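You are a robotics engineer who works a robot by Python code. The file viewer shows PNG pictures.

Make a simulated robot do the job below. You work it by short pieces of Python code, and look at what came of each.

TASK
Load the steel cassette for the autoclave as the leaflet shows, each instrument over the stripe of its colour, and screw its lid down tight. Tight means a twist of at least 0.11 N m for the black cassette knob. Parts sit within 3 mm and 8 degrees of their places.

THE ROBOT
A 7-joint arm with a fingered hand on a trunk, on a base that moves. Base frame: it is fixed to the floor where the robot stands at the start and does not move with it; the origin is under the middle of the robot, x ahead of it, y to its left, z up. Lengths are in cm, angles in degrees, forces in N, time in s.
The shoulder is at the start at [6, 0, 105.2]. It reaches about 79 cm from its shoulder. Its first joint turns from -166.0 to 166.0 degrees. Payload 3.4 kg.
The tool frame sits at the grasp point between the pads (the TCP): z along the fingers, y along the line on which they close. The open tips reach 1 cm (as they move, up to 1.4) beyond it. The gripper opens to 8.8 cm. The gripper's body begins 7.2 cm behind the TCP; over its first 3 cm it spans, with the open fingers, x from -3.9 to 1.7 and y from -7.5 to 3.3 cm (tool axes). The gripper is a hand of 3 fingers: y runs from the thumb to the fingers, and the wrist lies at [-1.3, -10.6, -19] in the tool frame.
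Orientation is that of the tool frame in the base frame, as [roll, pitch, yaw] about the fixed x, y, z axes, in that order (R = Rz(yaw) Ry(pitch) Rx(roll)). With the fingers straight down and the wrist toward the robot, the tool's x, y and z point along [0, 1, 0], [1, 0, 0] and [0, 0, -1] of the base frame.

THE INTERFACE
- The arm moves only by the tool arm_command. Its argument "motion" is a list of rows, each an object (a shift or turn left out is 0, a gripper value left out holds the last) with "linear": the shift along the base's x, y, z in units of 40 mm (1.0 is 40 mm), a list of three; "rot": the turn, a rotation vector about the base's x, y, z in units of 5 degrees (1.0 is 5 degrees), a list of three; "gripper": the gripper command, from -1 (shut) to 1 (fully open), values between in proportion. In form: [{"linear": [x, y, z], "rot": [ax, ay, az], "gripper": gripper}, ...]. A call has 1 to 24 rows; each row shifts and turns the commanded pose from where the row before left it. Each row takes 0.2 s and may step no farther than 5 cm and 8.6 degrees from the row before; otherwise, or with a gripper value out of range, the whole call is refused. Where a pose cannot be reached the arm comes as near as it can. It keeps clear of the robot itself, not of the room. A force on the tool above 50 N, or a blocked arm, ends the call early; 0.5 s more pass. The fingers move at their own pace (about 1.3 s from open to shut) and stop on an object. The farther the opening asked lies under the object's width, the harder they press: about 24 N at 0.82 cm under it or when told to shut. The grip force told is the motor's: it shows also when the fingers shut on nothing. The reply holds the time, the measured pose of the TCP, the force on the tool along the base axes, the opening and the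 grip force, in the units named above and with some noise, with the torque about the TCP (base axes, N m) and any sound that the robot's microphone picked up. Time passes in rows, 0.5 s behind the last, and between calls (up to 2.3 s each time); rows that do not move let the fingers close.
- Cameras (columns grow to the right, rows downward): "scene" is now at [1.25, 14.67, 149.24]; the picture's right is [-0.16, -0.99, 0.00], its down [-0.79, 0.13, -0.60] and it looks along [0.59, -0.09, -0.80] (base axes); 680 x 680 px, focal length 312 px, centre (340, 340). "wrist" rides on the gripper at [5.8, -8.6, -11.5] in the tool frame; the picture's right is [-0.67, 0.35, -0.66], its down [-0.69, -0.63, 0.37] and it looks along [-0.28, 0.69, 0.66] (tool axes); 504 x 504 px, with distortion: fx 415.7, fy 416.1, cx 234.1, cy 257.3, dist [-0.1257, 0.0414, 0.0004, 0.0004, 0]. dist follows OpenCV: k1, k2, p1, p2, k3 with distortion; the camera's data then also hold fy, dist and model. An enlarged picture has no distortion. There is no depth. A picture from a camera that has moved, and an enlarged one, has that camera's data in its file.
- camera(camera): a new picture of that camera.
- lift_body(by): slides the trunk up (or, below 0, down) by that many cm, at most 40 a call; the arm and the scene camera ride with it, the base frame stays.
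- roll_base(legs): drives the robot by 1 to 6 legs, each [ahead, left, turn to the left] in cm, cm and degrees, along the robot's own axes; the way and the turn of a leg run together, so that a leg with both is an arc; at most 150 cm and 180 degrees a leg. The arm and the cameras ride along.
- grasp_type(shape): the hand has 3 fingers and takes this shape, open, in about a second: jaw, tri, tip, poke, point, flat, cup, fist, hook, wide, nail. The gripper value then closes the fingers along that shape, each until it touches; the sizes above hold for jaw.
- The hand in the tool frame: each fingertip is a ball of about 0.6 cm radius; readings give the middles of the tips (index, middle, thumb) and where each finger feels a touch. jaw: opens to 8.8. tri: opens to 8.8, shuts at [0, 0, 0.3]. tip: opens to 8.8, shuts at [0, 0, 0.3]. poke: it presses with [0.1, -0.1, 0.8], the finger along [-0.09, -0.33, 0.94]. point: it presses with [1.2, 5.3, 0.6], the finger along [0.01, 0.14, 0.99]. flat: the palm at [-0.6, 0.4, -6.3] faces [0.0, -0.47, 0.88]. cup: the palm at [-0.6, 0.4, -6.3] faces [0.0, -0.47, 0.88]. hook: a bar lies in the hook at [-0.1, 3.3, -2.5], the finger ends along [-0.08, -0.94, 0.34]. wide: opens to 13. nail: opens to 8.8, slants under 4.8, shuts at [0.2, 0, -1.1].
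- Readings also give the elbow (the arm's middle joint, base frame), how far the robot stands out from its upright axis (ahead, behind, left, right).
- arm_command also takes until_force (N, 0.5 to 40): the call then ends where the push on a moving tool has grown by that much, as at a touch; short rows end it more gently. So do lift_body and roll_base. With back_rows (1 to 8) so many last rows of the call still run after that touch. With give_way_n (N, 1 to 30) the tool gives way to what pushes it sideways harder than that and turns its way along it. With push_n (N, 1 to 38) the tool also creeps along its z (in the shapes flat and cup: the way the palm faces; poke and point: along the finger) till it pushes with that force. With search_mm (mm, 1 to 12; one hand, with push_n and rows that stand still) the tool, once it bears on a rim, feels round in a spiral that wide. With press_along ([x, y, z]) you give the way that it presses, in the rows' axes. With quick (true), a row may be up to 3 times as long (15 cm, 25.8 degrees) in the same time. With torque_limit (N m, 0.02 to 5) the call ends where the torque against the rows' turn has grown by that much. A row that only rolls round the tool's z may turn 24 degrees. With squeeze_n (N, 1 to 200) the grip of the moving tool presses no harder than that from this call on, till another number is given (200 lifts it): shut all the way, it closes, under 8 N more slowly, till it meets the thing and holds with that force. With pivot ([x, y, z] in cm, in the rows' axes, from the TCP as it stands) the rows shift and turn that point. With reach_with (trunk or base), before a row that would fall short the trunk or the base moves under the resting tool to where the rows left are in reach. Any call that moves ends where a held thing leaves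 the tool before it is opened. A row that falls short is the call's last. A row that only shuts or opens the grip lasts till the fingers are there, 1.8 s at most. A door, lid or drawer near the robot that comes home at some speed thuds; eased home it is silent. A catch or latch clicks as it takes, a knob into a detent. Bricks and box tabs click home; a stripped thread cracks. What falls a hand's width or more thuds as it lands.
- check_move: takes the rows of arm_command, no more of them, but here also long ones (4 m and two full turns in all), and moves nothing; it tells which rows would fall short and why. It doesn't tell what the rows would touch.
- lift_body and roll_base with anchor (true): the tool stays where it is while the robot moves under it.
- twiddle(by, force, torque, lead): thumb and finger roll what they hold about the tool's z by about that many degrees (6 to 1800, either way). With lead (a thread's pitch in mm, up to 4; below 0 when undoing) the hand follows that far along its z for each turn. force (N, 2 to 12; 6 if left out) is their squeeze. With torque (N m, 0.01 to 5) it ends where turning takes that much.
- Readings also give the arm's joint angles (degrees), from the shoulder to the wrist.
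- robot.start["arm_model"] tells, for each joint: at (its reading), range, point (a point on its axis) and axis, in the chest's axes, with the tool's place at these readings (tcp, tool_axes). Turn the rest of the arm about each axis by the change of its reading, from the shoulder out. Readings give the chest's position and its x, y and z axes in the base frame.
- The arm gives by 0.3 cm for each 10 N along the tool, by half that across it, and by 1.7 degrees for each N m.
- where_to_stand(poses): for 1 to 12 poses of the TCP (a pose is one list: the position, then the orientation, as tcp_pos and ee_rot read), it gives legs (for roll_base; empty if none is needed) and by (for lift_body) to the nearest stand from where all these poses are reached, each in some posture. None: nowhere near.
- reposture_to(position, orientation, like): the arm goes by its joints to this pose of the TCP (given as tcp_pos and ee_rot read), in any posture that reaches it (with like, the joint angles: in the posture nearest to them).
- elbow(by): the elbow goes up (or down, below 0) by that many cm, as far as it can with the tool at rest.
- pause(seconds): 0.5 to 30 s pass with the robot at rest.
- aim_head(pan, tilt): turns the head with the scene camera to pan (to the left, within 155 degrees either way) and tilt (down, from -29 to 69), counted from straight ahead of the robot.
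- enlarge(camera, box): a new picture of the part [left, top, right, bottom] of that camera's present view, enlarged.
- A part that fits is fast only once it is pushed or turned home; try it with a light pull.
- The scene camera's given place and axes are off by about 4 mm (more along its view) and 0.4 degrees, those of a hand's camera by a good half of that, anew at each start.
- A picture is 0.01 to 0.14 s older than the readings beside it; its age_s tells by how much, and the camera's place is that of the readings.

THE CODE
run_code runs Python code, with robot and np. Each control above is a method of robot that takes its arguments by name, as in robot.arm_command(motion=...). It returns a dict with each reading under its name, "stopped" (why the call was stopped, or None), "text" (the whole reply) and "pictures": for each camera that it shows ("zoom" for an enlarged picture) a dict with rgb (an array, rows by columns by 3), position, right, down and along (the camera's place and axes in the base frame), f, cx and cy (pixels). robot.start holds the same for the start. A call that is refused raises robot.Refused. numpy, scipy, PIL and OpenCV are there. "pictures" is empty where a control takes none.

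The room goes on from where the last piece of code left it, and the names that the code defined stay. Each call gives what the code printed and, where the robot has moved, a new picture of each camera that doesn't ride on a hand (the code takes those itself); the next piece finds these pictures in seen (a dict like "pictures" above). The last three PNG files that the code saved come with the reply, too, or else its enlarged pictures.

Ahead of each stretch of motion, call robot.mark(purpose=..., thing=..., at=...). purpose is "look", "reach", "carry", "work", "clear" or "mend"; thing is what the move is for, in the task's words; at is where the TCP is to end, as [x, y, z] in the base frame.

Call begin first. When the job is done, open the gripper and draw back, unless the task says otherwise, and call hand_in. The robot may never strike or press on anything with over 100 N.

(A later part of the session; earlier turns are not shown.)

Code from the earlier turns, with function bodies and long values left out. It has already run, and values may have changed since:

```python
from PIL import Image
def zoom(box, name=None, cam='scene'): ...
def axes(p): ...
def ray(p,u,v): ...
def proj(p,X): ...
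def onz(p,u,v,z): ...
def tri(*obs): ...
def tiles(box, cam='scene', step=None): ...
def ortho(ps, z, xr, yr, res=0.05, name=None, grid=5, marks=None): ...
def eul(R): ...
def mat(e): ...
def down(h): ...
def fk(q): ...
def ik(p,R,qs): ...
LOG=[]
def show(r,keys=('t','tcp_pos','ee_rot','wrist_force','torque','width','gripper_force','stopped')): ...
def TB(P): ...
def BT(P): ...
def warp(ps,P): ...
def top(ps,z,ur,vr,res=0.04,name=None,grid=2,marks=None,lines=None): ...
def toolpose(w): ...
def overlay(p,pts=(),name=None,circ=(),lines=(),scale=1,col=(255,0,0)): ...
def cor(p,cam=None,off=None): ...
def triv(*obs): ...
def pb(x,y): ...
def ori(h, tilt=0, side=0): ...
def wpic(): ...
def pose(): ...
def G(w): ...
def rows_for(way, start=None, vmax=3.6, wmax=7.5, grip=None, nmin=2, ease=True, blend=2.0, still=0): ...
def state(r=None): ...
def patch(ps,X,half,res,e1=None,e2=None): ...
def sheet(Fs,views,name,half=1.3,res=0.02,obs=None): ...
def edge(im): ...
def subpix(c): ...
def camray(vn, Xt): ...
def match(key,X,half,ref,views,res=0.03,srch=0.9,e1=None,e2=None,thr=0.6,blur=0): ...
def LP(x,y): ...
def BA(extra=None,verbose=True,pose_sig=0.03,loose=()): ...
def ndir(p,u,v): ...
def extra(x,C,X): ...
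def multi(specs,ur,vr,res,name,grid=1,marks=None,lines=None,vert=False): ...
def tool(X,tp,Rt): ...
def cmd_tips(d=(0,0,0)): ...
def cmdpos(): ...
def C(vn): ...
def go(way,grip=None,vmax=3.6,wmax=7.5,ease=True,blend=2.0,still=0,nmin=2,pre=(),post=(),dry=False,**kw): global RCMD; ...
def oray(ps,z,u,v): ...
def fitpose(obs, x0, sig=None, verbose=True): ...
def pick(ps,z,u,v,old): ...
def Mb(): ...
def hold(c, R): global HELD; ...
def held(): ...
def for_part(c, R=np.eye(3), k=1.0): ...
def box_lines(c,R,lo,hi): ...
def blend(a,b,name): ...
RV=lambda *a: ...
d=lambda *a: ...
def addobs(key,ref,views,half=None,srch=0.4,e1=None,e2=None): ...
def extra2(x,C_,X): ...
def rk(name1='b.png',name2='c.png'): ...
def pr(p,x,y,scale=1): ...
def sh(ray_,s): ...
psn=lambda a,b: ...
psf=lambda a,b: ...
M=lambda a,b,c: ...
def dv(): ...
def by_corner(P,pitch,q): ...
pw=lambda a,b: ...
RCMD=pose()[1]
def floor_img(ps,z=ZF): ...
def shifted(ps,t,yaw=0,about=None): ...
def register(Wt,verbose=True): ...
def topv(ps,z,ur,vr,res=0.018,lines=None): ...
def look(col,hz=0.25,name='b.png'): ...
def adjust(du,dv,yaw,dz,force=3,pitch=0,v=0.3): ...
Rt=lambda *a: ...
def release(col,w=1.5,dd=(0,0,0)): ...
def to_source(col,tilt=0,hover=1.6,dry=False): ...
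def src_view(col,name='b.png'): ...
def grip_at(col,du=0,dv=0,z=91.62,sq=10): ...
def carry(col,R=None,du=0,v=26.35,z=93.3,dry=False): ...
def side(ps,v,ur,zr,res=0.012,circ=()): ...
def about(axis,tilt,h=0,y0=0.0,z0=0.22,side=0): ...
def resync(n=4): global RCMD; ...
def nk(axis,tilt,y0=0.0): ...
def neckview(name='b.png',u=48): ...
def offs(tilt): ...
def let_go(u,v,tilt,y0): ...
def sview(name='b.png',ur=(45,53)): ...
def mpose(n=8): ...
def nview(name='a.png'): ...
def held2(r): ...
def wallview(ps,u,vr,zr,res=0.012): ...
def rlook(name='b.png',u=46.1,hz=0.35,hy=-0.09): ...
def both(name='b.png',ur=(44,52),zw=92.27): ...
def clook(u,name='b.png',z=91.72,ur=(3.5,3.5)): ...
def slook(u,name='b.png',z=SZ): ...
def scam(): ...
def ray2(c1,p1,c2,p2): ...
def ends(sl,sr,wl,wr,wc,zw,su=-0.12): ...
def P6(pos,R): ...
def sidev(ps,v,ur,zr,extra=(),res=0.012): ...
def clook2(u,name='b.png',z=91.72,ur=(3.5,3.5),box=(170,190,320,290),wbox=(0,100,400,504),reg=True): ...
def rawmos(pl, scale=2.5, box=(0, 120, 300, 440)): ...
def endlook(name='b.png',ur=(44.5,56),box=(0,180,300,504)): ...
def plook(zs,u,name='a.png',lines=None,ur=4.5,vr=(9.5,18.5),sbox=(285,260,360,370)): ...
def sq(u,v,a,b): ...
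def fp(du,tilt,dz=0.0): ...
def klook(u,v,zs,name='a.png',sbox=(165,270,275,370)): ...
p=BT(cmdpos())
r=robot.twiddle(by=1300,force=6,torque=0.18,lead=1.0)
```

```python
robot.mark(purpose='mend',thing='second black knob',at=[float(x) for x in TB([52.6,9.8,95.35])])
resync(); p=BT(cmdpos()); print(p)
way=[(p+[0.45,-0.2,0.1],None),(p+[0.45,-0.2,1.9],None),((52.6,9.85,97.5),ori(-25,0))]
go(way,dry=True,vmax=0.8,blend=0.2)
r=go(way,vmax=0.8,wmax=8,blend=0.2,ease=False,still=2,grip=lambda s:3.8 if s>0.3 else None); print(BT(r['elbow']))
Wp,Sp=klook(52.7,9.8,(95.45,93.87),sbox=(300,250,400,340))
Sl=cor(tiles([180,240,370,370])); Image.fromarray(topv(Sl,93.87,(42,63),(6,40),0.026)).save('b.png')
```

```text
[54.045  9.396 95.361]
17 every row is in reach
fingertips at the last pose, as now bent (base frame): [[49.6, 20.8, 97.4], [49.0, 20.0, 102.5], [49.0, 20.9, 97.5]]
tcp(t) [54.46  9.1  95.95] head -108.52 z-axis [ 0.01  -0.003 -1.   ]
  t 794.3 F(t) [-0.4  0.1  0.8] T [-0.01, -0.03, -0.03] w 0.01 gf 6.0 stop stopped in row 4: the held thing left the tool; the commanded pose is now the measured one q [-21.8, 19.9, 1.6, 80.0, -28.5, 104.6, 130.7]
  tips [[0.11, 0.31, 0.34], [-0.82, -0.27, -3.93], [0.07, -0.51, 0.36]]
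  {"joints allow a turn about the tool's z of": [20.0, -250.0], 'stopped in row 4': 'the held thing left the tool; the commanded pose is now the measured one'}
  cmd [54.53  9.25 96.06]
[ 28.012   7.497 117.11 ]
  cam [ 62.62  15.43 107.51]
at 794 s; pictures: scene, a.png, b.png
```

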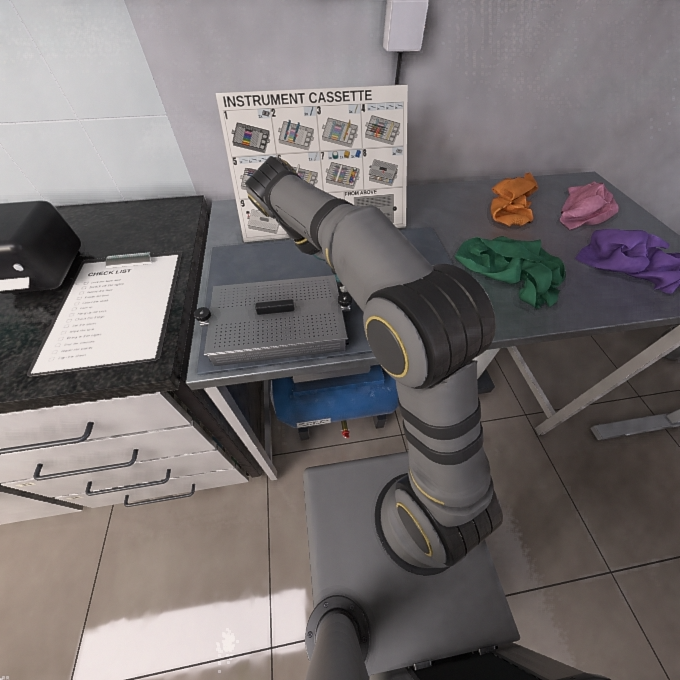

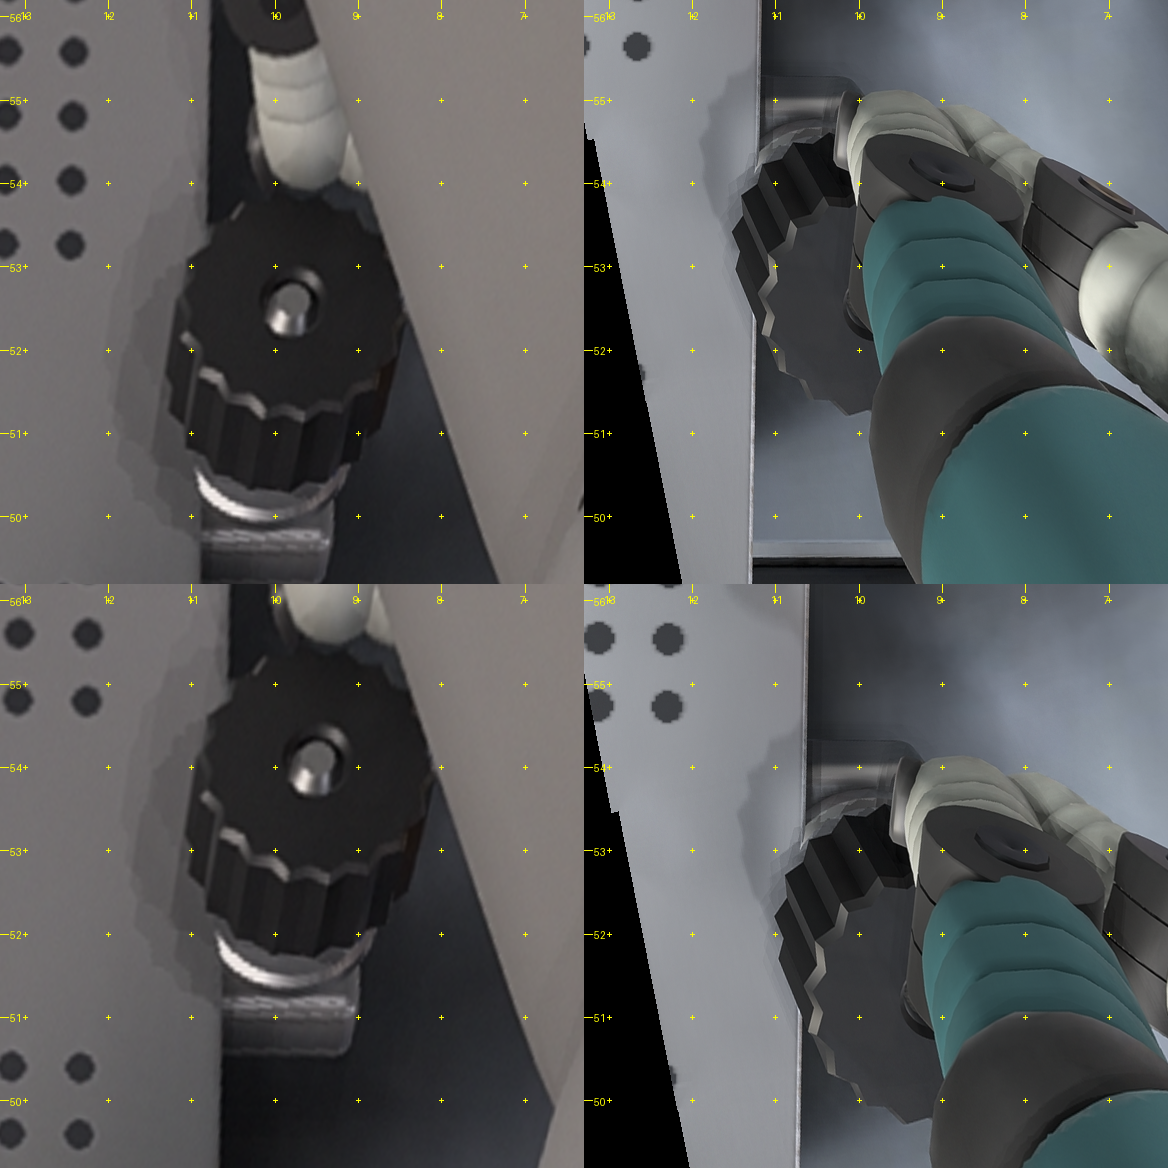

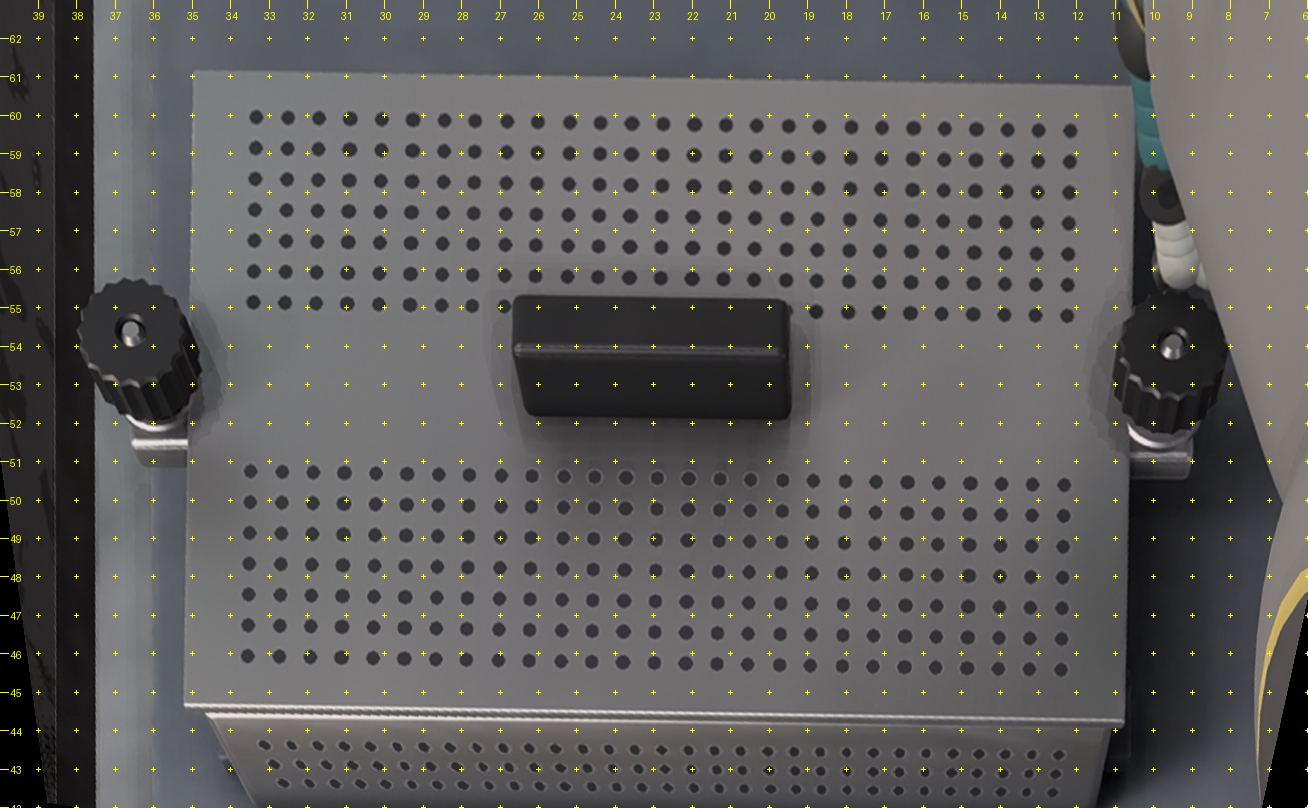

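```python
resync()
r=robot.pause(seconds=0.5); state(r); print(BT(cmdpos()).round(2))
Wp,Sp=klook(52.7,9.8,(95.45,93.87),sbox=(300,250,400,340))
Image.fromarray(robot.camera(camera='wrist')['pictures']['wrist']['rgb']).resize((1008,1008)).save('w.png')
Image.fromarray(robot.enlarge(camera='scene',box=[280,230,420,370])['pictures']['zoom']['rgb']).save('s.png')
```

```text
tcp(t) [54.47  9.09 95.95] head -108.53 z-axis [ 0.01  -0.003 -1.   ]
  t 794.9 F(t) [ 0.4 -0.9  0.6] T [-0.02, -0.02, -0.04] w 0.01 gf 8.0 stop None q [-21.8, 19.9, 1.6, 80.0, -28.5, 104.6, 130.7]
  tips [[0.28, 0.24, 0.34], [-0.76, -0.29, -4.5], [-0.09, -0.27, 0.19]]
  {'mean force': [0.04, -0.12, 0.55]}
[54.51  9.3  96.01]
  cam [ 62.62  15.41 107.52]
at 795 s; pictures: scene, a.png, w.png, s.png
```

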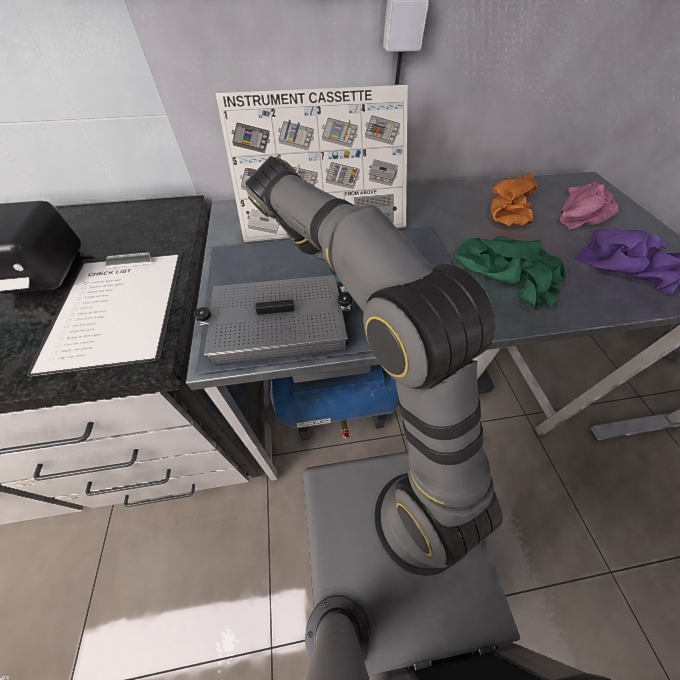

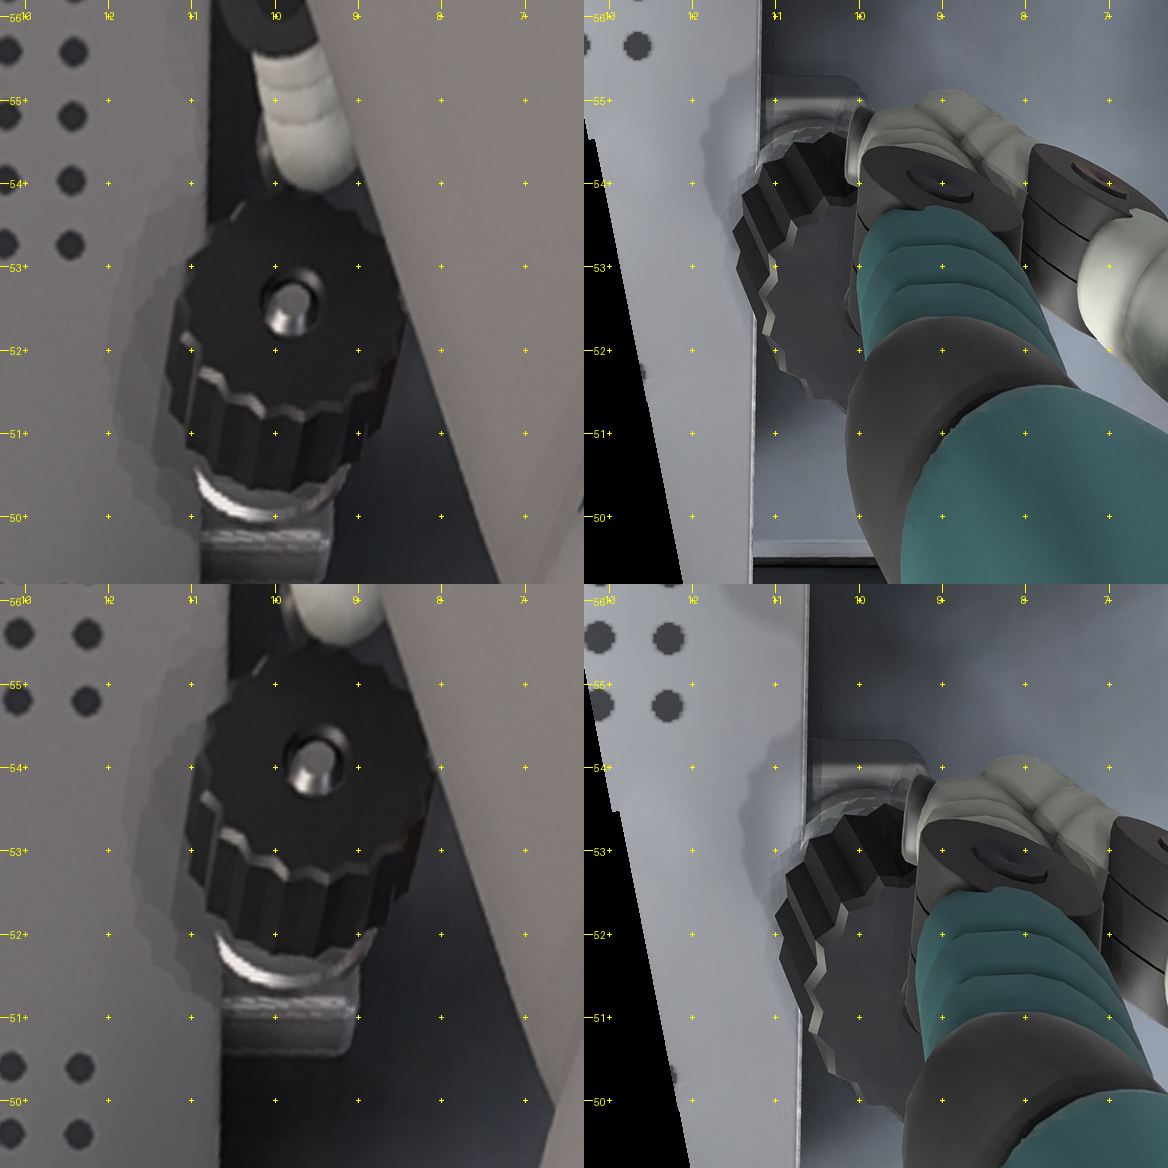

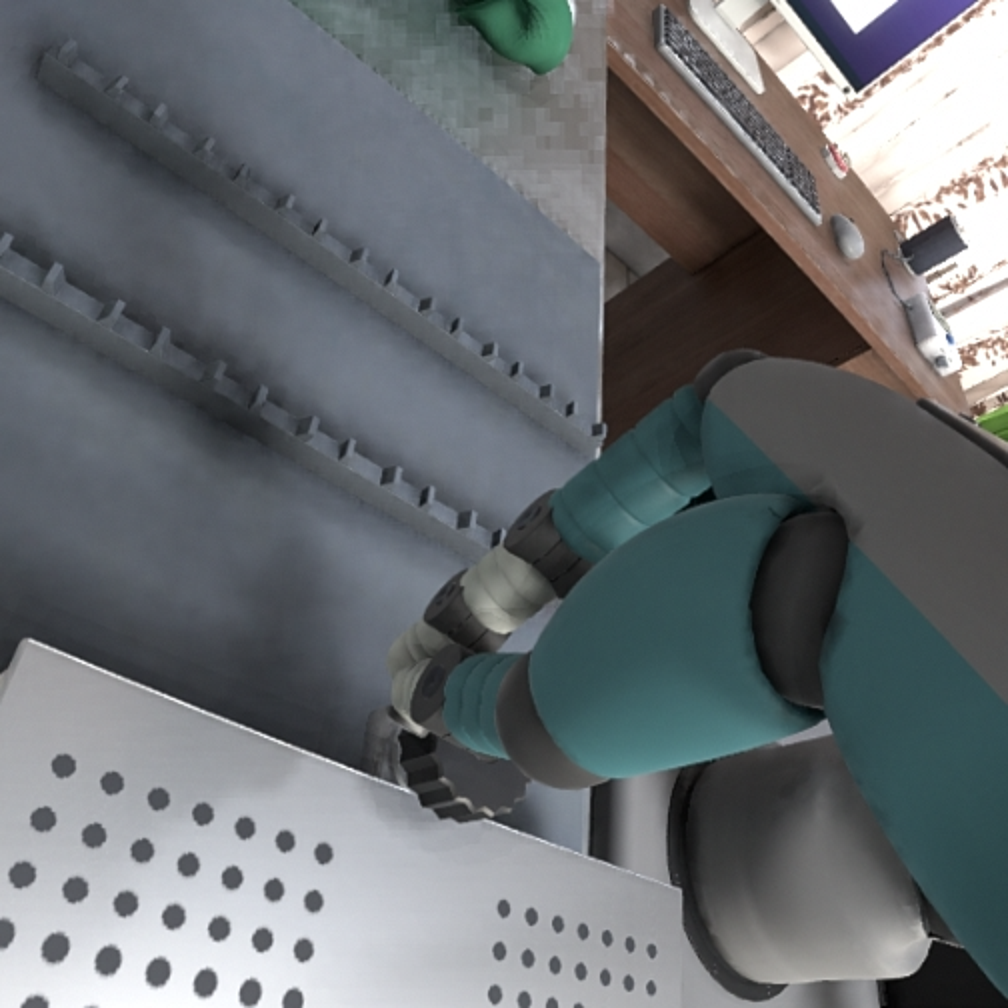

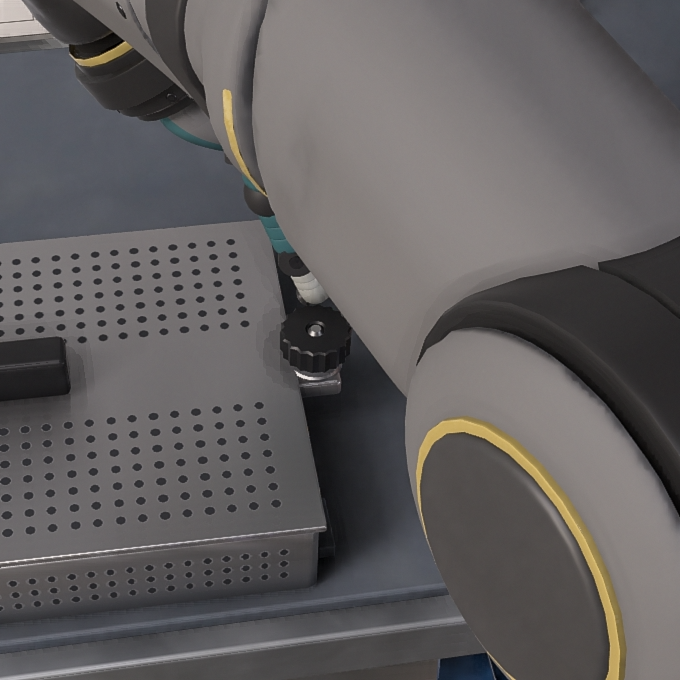

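```python
robot.mark(purpose='mend',thing='second black cassette knob',at=[float(x) for x in TB([52.6,9.87,95.35])])
c=BT(cmdpos())
way=[((c[0]+0.1,c[1],97.0),ori(-106)),((53.3,9.6,97.3),ori(-55)),((52.6,9.87,96.9),ori(-25))]
rows=rows_for(way,(cmdpos(),RCMD),2.0,7.5,None,2,True,1.0,0)
print(len(rows)); 
for r_ in rows: print({k:np.round(v,2).tolist() for k,v in r_.items()})
print(robot.check_move(motion=rows[:24])['text'])
```

```text
14
{'linear': [0.02, 0.0, 0.21], 'rot': [0.0, 0.12, 0.5]}
{'linear': [-0.04, 0.0, 0.05], 'rot': [-0.0, 0.0, 1.34]}
{'linear': [-0.04, 0.0, 0.01], 'rot': [0.0, 0.0, 1.34]}
{'linear': [-0.04, 0.0, 0.01], 'rot': [-0.0, 0.0, 1.34]}
{'linear': [-0.04, 0.0, 0.01], 'rot': [0.0, -0.0, 1.34]}
{'linear': [-0.04, 0.0, 0.01], 'rot': [-0.0, 0.0, 1.34]}
{'linear': [-0.04, 0.0, 0.01], 'rot': [-0.0, -0.0, 1.34]}
{'linear': [-0.04, 0.0, 0.01], 'rot': [-0.0, 0.0, 1.34]}
{'linear': [-0.04, 0.0, -0.0], 'rot': [0.0, 0.0, 1.34]}
{'linear': [-0.04, 0.01, -0.02], 'rot': [0.0, -0.0, 1.34]}
{'linear': [-0.04, 0.01, -0.02], 'rot': [0.0, 0.0, 1.34]}
{'linear': [-0.04, 0.01, -0.02], 'rot': [-0.0, -0.0, 1.34]}
{'linear': [-0.03, 0.0, -0.02], 'rot': [-0.0, -0.0, 1.0]}
{'linear': [-0.01, 0.0, -0.01], 'rot': [0.0, 0.0, 0.47]}
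every row is in reach
fingertips at the last pose, as now bent (base frame): [[49.5, 20.8, 96.6], [48.9, 19.9, 101.4], [49.0, 20.5, 96.7]]
at 795 s; pictures: scene
```

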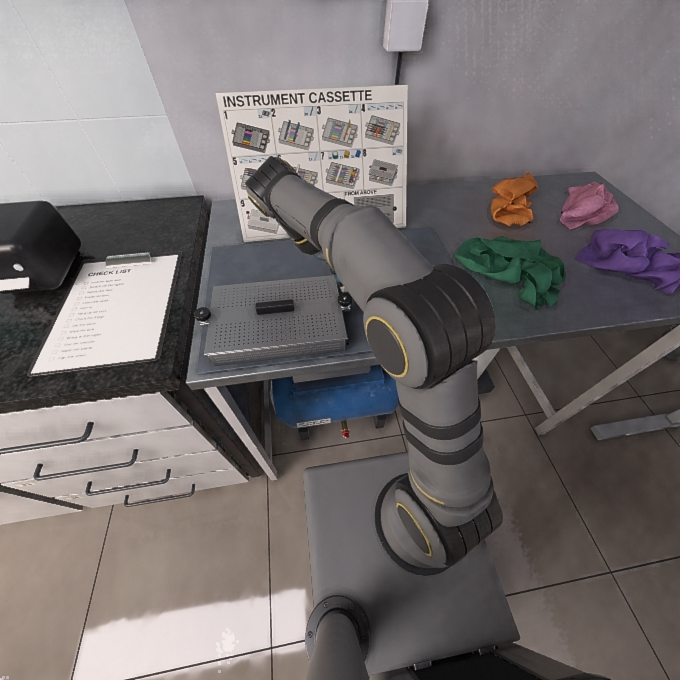

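```python
r=go(way,grip=lambda s: None if s<0.15 else 3.9,vmax=2.0,blend=1.0)
Wp,Sp=klook(52.7,9.8,(95.45,93.87),sbox=(300,250,400,340))
Image.fromarray(robot.camera(camera='wrist')['pictures']['wrist']['rgb']).resize((1008,1008)).save('w.png')
```

```text
tcp(t) [52.46  9.75 96.87] head -24.89 z-axis [-0.004 -0.004 -1.   ]
  t 798.2 F(t) [ 0.1  0.7 -0.2] T [-0.03, -0.03, 0.03] w 3.99 gf 0.0 stop None q [-22.4, -14.5, -0.3, 117.7, -32.8, 54.5, 60.9]
  tips [[0.01, 2.59, 0.31], [-0.86, -0.27, -4.01], [-0.07, -2.64, 0.24]]
  {"joints allow a turn about the tool's z of": [100.0, -90.0]}
  cmd [52.58  9.86 96.89]
  cam [ 47.17  18.72 108.35]
at 798 s; pictures: scene, a.png, w.png
```

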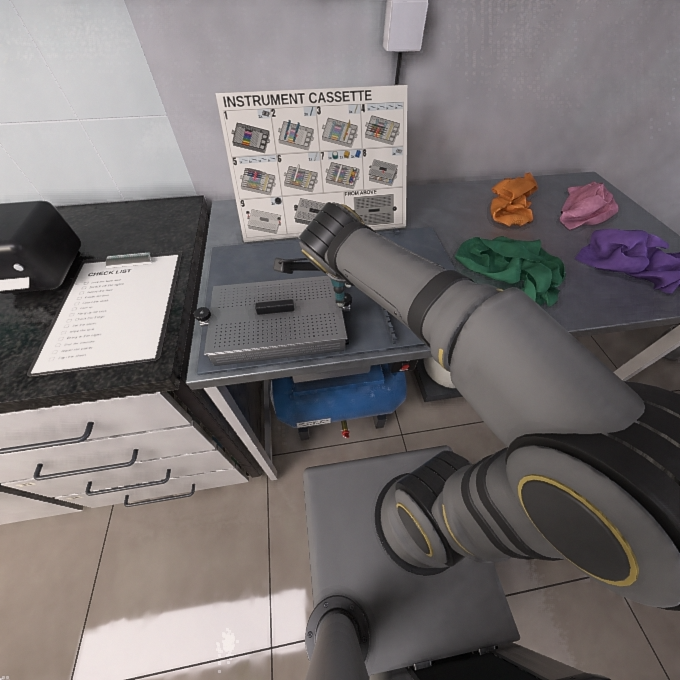

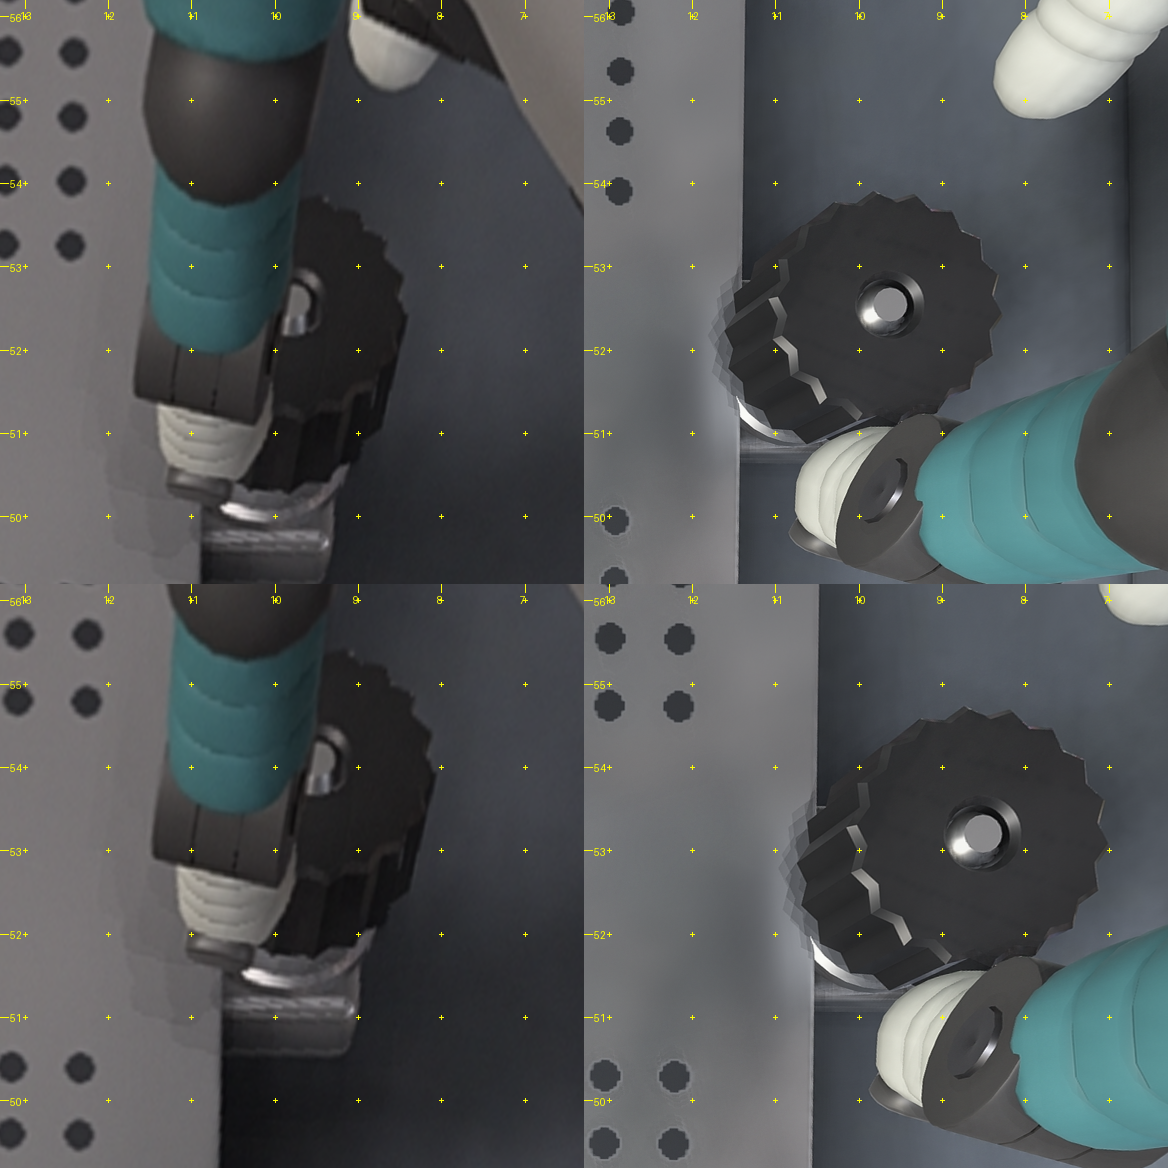

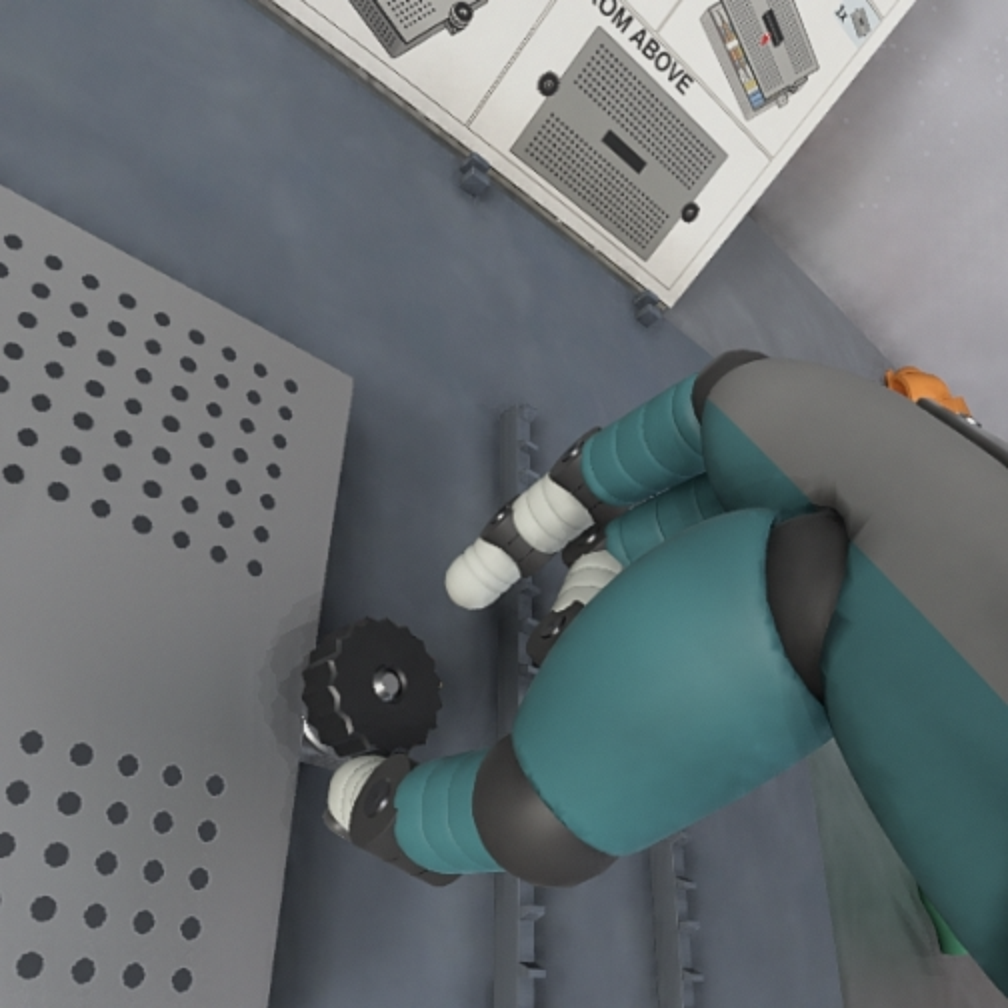

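```python
r=go([((52.63,9.82,95.35),None)],vmax=0.8,until_force=5)
if not r['stopped']:
    r=robot.arm_command(motion=[{'linear':[0,0,0],'gripper':-1},{'linear':[0,0,0]},{'linear':[0,0,0]}],squeeze_n=24); state(r)
```

```text
tcp(t) [52.62  9.79 95.28] head -25.03 z-axis [-0.004 -0.003 -1.   ]
  t 799.5 F(t) [-0.7 -0.  -0.4] T [-0.02, 0.0, -0.02] w 3.99 gf 0.0 stop None q [-21.9, -13.8, -0.1, 120.0, -33.8, 51.9, 62.7]
  tips [[0.01, 2.59, 0.31], [-0.86, -0.27, -4.01], [-0.07, -2.64, 0.24]]
  {"joints allow a turn about the tool's z of": [110.0, -90.0]}
  cmd [52.63  9.83 95.35]
tcp(t) [52.64  9.72 95.33] head -25.31 z-axis [-0.006 -0.    -1.   ]
  t 801.1 F(t) [-1.1 -0.8 -1. ] T [-0.02, 0.0, -0.1] w 2.13 gf 23.8 stop None q [-21.9, -13.8, -0.1, 120.1, -33.9, 52.0, 62.9]
  tips [[0.17, 1.66, 0.35], [-0.77, -0.32, -4.5], [0.05, -1.56, 0.17]]
  {'mean force': [-0.22, -0.17, -0.14], 'touch': [[0.1, 1.37, 0.33], None, [-0.1, -1.29, 0.19]], "joints allow a turn about the tool's z of": [110.0, -90.0]}
at 801 s; pictures: scene
```

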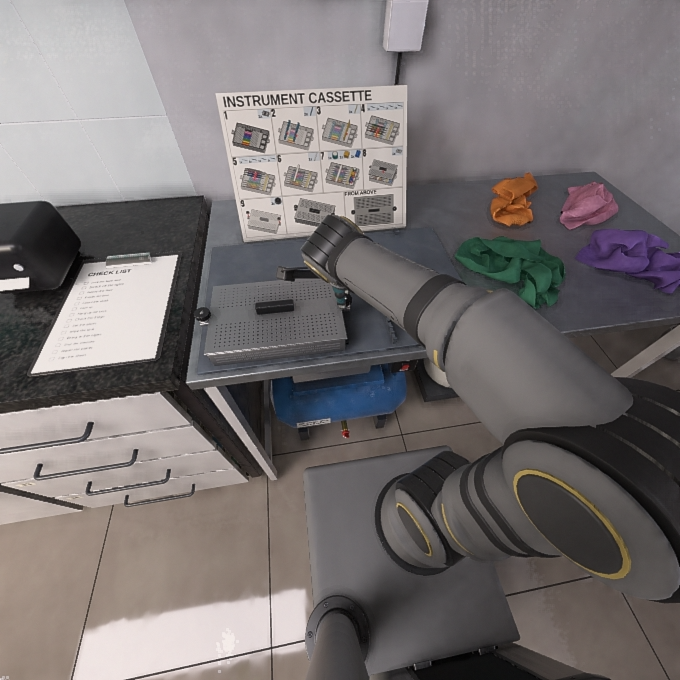

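```python
rr=[robot.camera(camera='wrist') for _ in range(6)]
print([k for k in rr[0] if k!='pictures'])
print([x.get('torque') for x in rr],[x.get('t') for x in rr])
Wp0,Sp0=klook(52.7,9.8,(95.45,),sbox=(300,250,400,340))
# what the left knob read while it was tightened
for x in LOG[-30:]: print(x['t'],x['torque'],x['width'],x['gripper_force'],x['stopped'])
```

```text
['stopped', 'text', 'taken']
[None, None, None, None, None, None] [None, None, None, None, None, None]
  cam [ 47.43  18.68 106.86]
596.7 [0.03, 0.01, 0.01] 1.42 24.6 None
599.8 [-0.01, -0.03, -0.02] 1.41 23.9 stopped in row 12: the force on the tool changed by as much as was asked; the commanded pose now lies on the row's line, as far along as the tool got
601.4 [-0.03, 0.01, 0.02] 2.72 0.0 None
602.3 [0.02, -0.01, 0.01] 7.65 0.1 None
605.3 [-0.02, -0.01, 0.01] 3.77 0.0 None
606.9 [-0.01, -0.04, 0.0] 3.77 0.0 None
608.5 [0.01, 0.0, 0.0] 1.73 8.1 None
612.0 [-0.02, 0.01, 0.0] 1.87 8.4 None
615.0 [0.01, -0.02, 0.01] 1.91 7.6 stopped in row 13: the force on the tool changed by as much as was asked; the commanded pose now lies on the row's line, as far along as the tool got
616.1 [0.04, -0.01, 0.04] 1.91 8.5 None
618.0 [-0.03, 0.0, -0.02] 1.91 7.8 stopped in row 7: the force on the tool changed by as much as was asked; the commanded pose now lies on the row's line, as far along as the tool got
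619.0 [0.0, -0.02, 0.0] 1.92 8.2 None
621.6 [-0.02, -0.02, -0.01] 3.15 0.0 None
644.5 [-0.01, 0.0, 0.0] 2.74 0.1 None
710.2 [0.02, -0.01, -0.01] 3.07 0.1 the twist at the wrist rose to the torque asked for
712.1 [0.02, 0.0, -0.05] 1.83 24.3 None
714.7 [0.02, 0.0, 0.23] 1.78 24.5 stopped in row 9: the torque grew by the amount asked; the commanded pose is now the measured one
718.2 [-0.02, -0.02, 0.0] 3.83 0.0 None
722.0 [0.0, 0.02, 0.0] 3.83 0.1 None
723.7 [0.0, 0.0, 0.01] 3.83 0.0 None
725.3 [0.01, 0.02, -0.04] 2.29 8.2 None
729.2 [-0.03, -0.03, -0.04] 2.2 8.0 None
732.1 [0.01, 0.0, 0.02] 2.13 7.7 stopped in row 10: the force on the tool changed by as much as was asked; the commanded pose now lies on the row's line, as far along as the tool got
733.5 [-0.01, 0.02, 0.01] 2.13 8.1 None
793.2 [0.01, -0.02, 0.0] 0.66 8.9 the grip shut on nothing
794.3 [-0.01, -0.03, -0.03] 0.01 6.0 stopped in row 4: the held thing left the tool; the commanded pose is now the measured one
794.9 [-0.02, -0.02, -0.04] 0.01 8.0 None
798.2 [-0.03, -0.03, 0.03] 3.99 0.0 None
799.5 [-0.02, 0.0, -0.02] 3.99 0.0 None
801.1 [-0.02, 0.0, -0.1] 2.13 23.8 None
at 801 s; pictures: a.png
```

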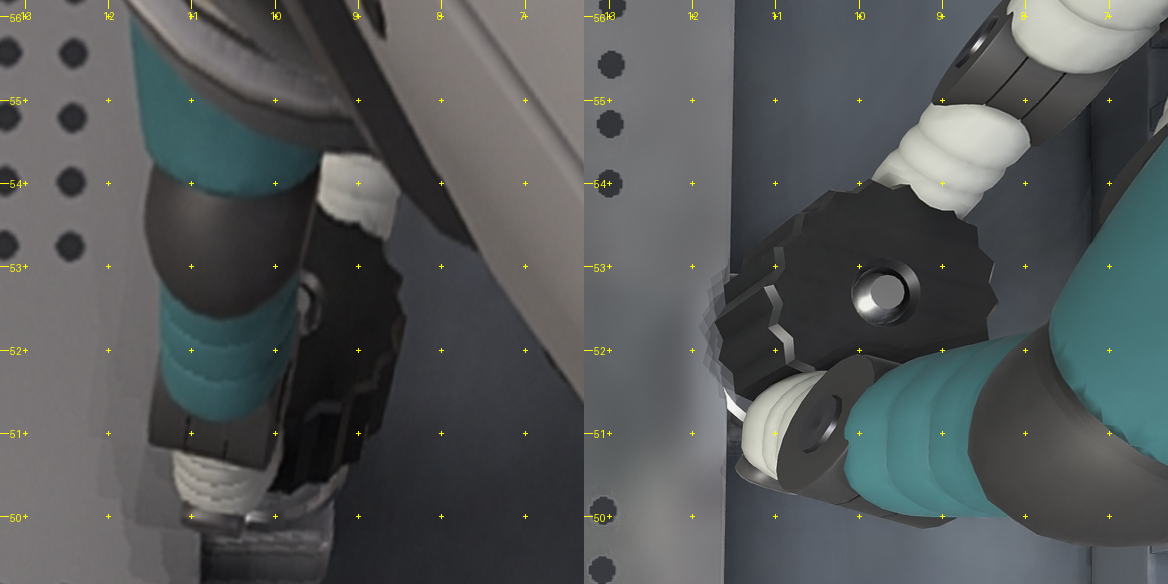

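```python
robot.mark(purpose='work',thing='second black cassette knob',at=[float(x) for x in TB([52.63,9.82,95.35])])
r=robot.arm_command(motion=[{'rot':[0,0,-0.3]} for _ in range(24)],torque_limit=0.2); state(r)
resync()
for _ in range(2):
    x=robot.pause(seconds=0.5); print(x['t'],x['torque'],x.get('mean force'),x['width'],x.get('touch'),x.get('sound'))
Wp1,Sp1=klook(52.7,9.8,(95.45,),sbox=(300,250,400,340))
```

```text
tcp(t) [52.63  9.59 95.35] head -47.63 z-axis [-0.    -0.002 -1.   ]
  t 805.6 F(t) [-0.9  0.5  0. ] T [0.02, 0.03, 0.23] w 1.96 gf 24.1 stop stopped in row 17: the torque grew by the amount asked; the commanded pose is now the measured one q [-20.3, -6.6, 5.8, 113.2, -38.3, 66.9, 87.0]
  tips [[0.11, 1.54, 0.33], [-0.74, -0.14, -4.87], [-0.12, -1.68, 0.2]]
  {'touch': [[0.05, 1.34, 0.35], None, [-0.12, -1.29, 0.19]], "joints allow a turn about the tool's z of": [90.0, -210.0], 'stopped in row 17': 'the torque grew by the amount asked; the commanded pose is now the measured one'}
806.1 [-0.02, -0.03, 0.27] [-1.47, 0.37, -0.14] 1.94 [[-0.04, 1.35, 0.31], None, [0.03, -1.25, 0.27]] None
806.6 [0.03, 0.02, 0.23] [-1.77, 0.16, -0.08] 1.94 [[0.06, 1.28, 0.3], None, [0.1, -1.26, 0.2]] None
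  cam [ 51.14  19.91 106.82]
at 807 s; pictures: scene, a.png
```

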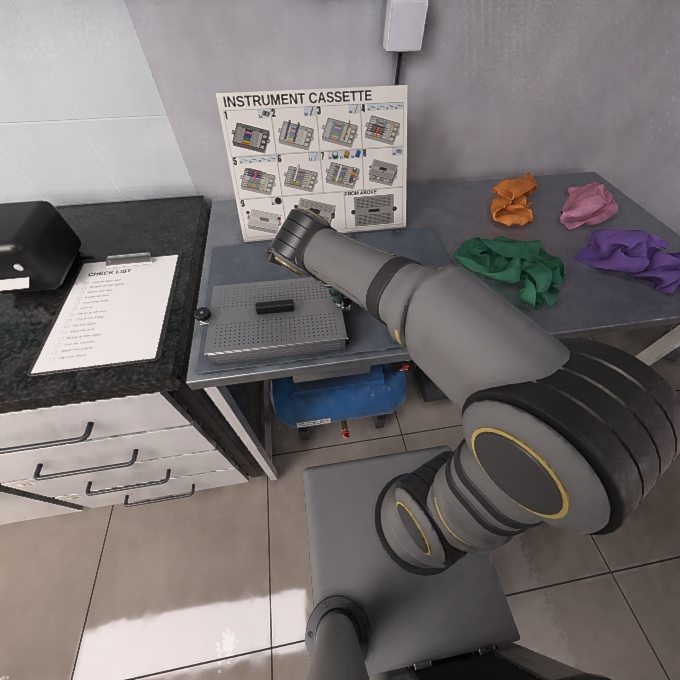

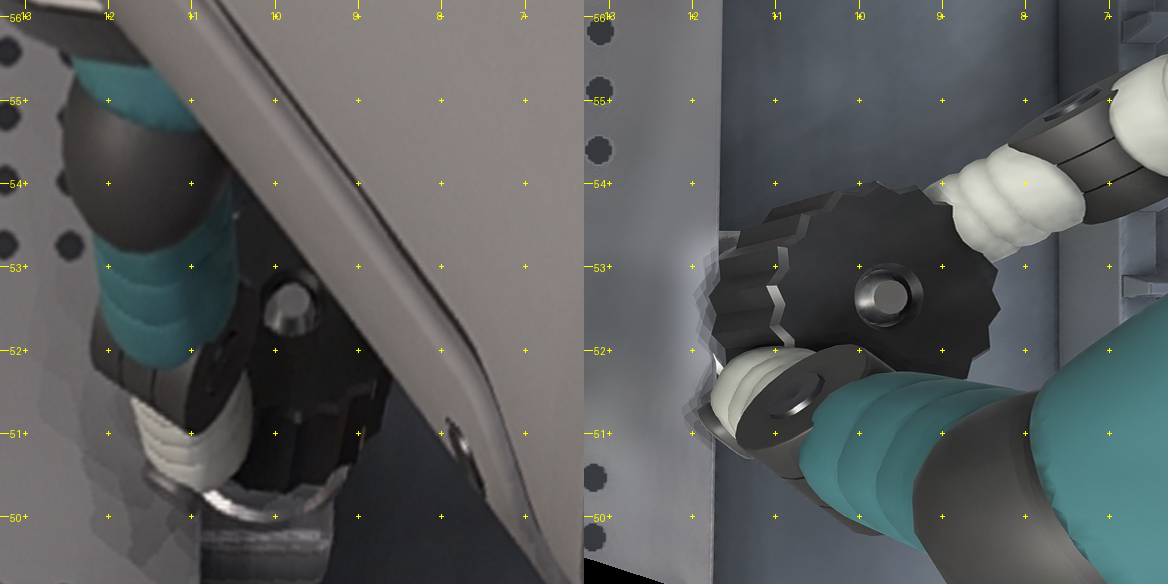

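```python
c=BT(cmdpos()); print(c.round(2))
way=[((c[0],c[1],98.6),None),((50.5,5,105),ori(-30)),((48,-2,109),ori(-12))]
gr=lambda s: 3.9 if s<0.25 else 8.8
go(way,grip=gr,vmax=2.6,dry=True)
for r_ in rows_for(way,(cmdpos(),RCMD),2.6,7.5,gr): print({k:np.round(v,2).tolist() for k,v in r_.items()})
```

```text
[52.58  9.77 95.34]
10 every row is in reach
fingertips at the last pose, as now bent (base frame): [[48.9, 8.1, 108.7], [47.2, 7.2, 113.9], [45.7, 8.0, 108.8]]
{'linear': [0.0, 0.0, 0.32], 'rot': [0.0, 0.0, 0.0], 'gripper': -0.11}
{'linear': [-0.01, -0.07, 0.55], 'rot': [0.0, 0.0, 0.13], 'gripper': -0.11}
{'linear': [-0.07, -0.33, 0.46], 'rot': [0.01, 0.0, 0.99], 'gripper': 1.0}
{'linear': [-0.07, -0.36, 0.45], 'rot': [0.01, 0.0, 0.99], 'gripper': 1.0}
{'linear': [-0.07, -0.36, 0.45], 'rot': [0.01, 0.0, 0.99], 'gripper': 1.0}
{'linear': [-0.07, -0.44, 0.35], 'rot': [0.0, 0.0, 0.98], 'gripper': 1.0}
{'linear': [-0.07, -0.5, 0.27], 'rot': [0.0, 0.0, 0.98], 'gripper': 1.0}
{'linear': [-0.07, -0.5, 0.27], 'rot': [0.0, -0.0, 0.98], 'gripper': 1.0}
{'linear': [-0.05, -0.38, 0.2], 'rot': [0.0, 0.0, 0.74], 'gripper': 1.0}
{'linear': [-0.02, -0.18, 0.1], 'rot': [0.0, 0.0, 0.34], 'gripper': 1.0}
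at 807 s; pictures: scene
```

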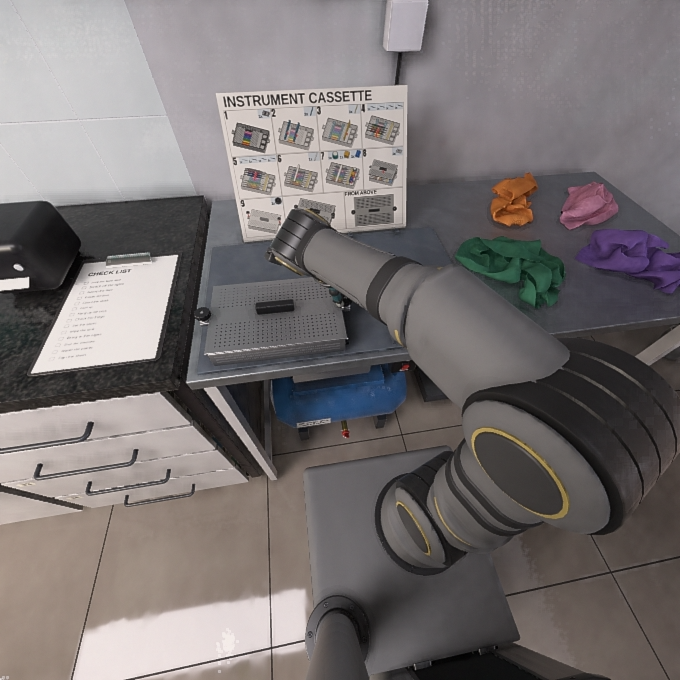

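```python
robot.mark(purpose='clear',thing='second black cassette knob',at=[float(x) for x in TB([48,-2,109])])
r=go(way,grip=gr,vmax=2.6,pre=[{'linear':[0,0,0],'gripper':G(3.9)}])
print(r['elbow'])
Sl=cor(tiles([180,240,370,370])); Image.fromarray(topv(Sl,93.87,(42,63),(6,40),0.026)).save('b.png')
ims=[robot.enlarge(camera='scene',box=b)['pictures']['zoom']['rgb'] for b in ([183,295,223,335],[325,280,365,320])]
Image.fromarray(np.hstack(ims)).save('k.png')
Image.fromarray(robot.enlarge(camera='scene',box=[170,80,480,390])['pictures']['zoom']['rgb']).resize((1200,1200)).save('s.png')
```

```text
tcp(t) [ 48.15  -2.14 108.88] head -12.25 z-axis [ 0.005  0.003 -1.   ]
  t 810.1 F(t) [-0.6  0.9  0. ] T [0.02, -0.02, 0.0] w 8.24 gf 0.1 stop None q [-24.3, -29.5, -20.9, 105.2, -20.5, 66.5, 16.8]
  tips [[0.06, 4.93, 0.14], [-0.84, -0.28, -3.99], [0.03, -5.04, 0.07]]
  {"joints allow a turn about the tool's z of": [90.0, -120.0]}
  cmd [ 48.01  -2.05 108.93]
[8.16, -0.55, 118.12]
at 810 s; pictures: scene, b.png, k.png, s.png
```

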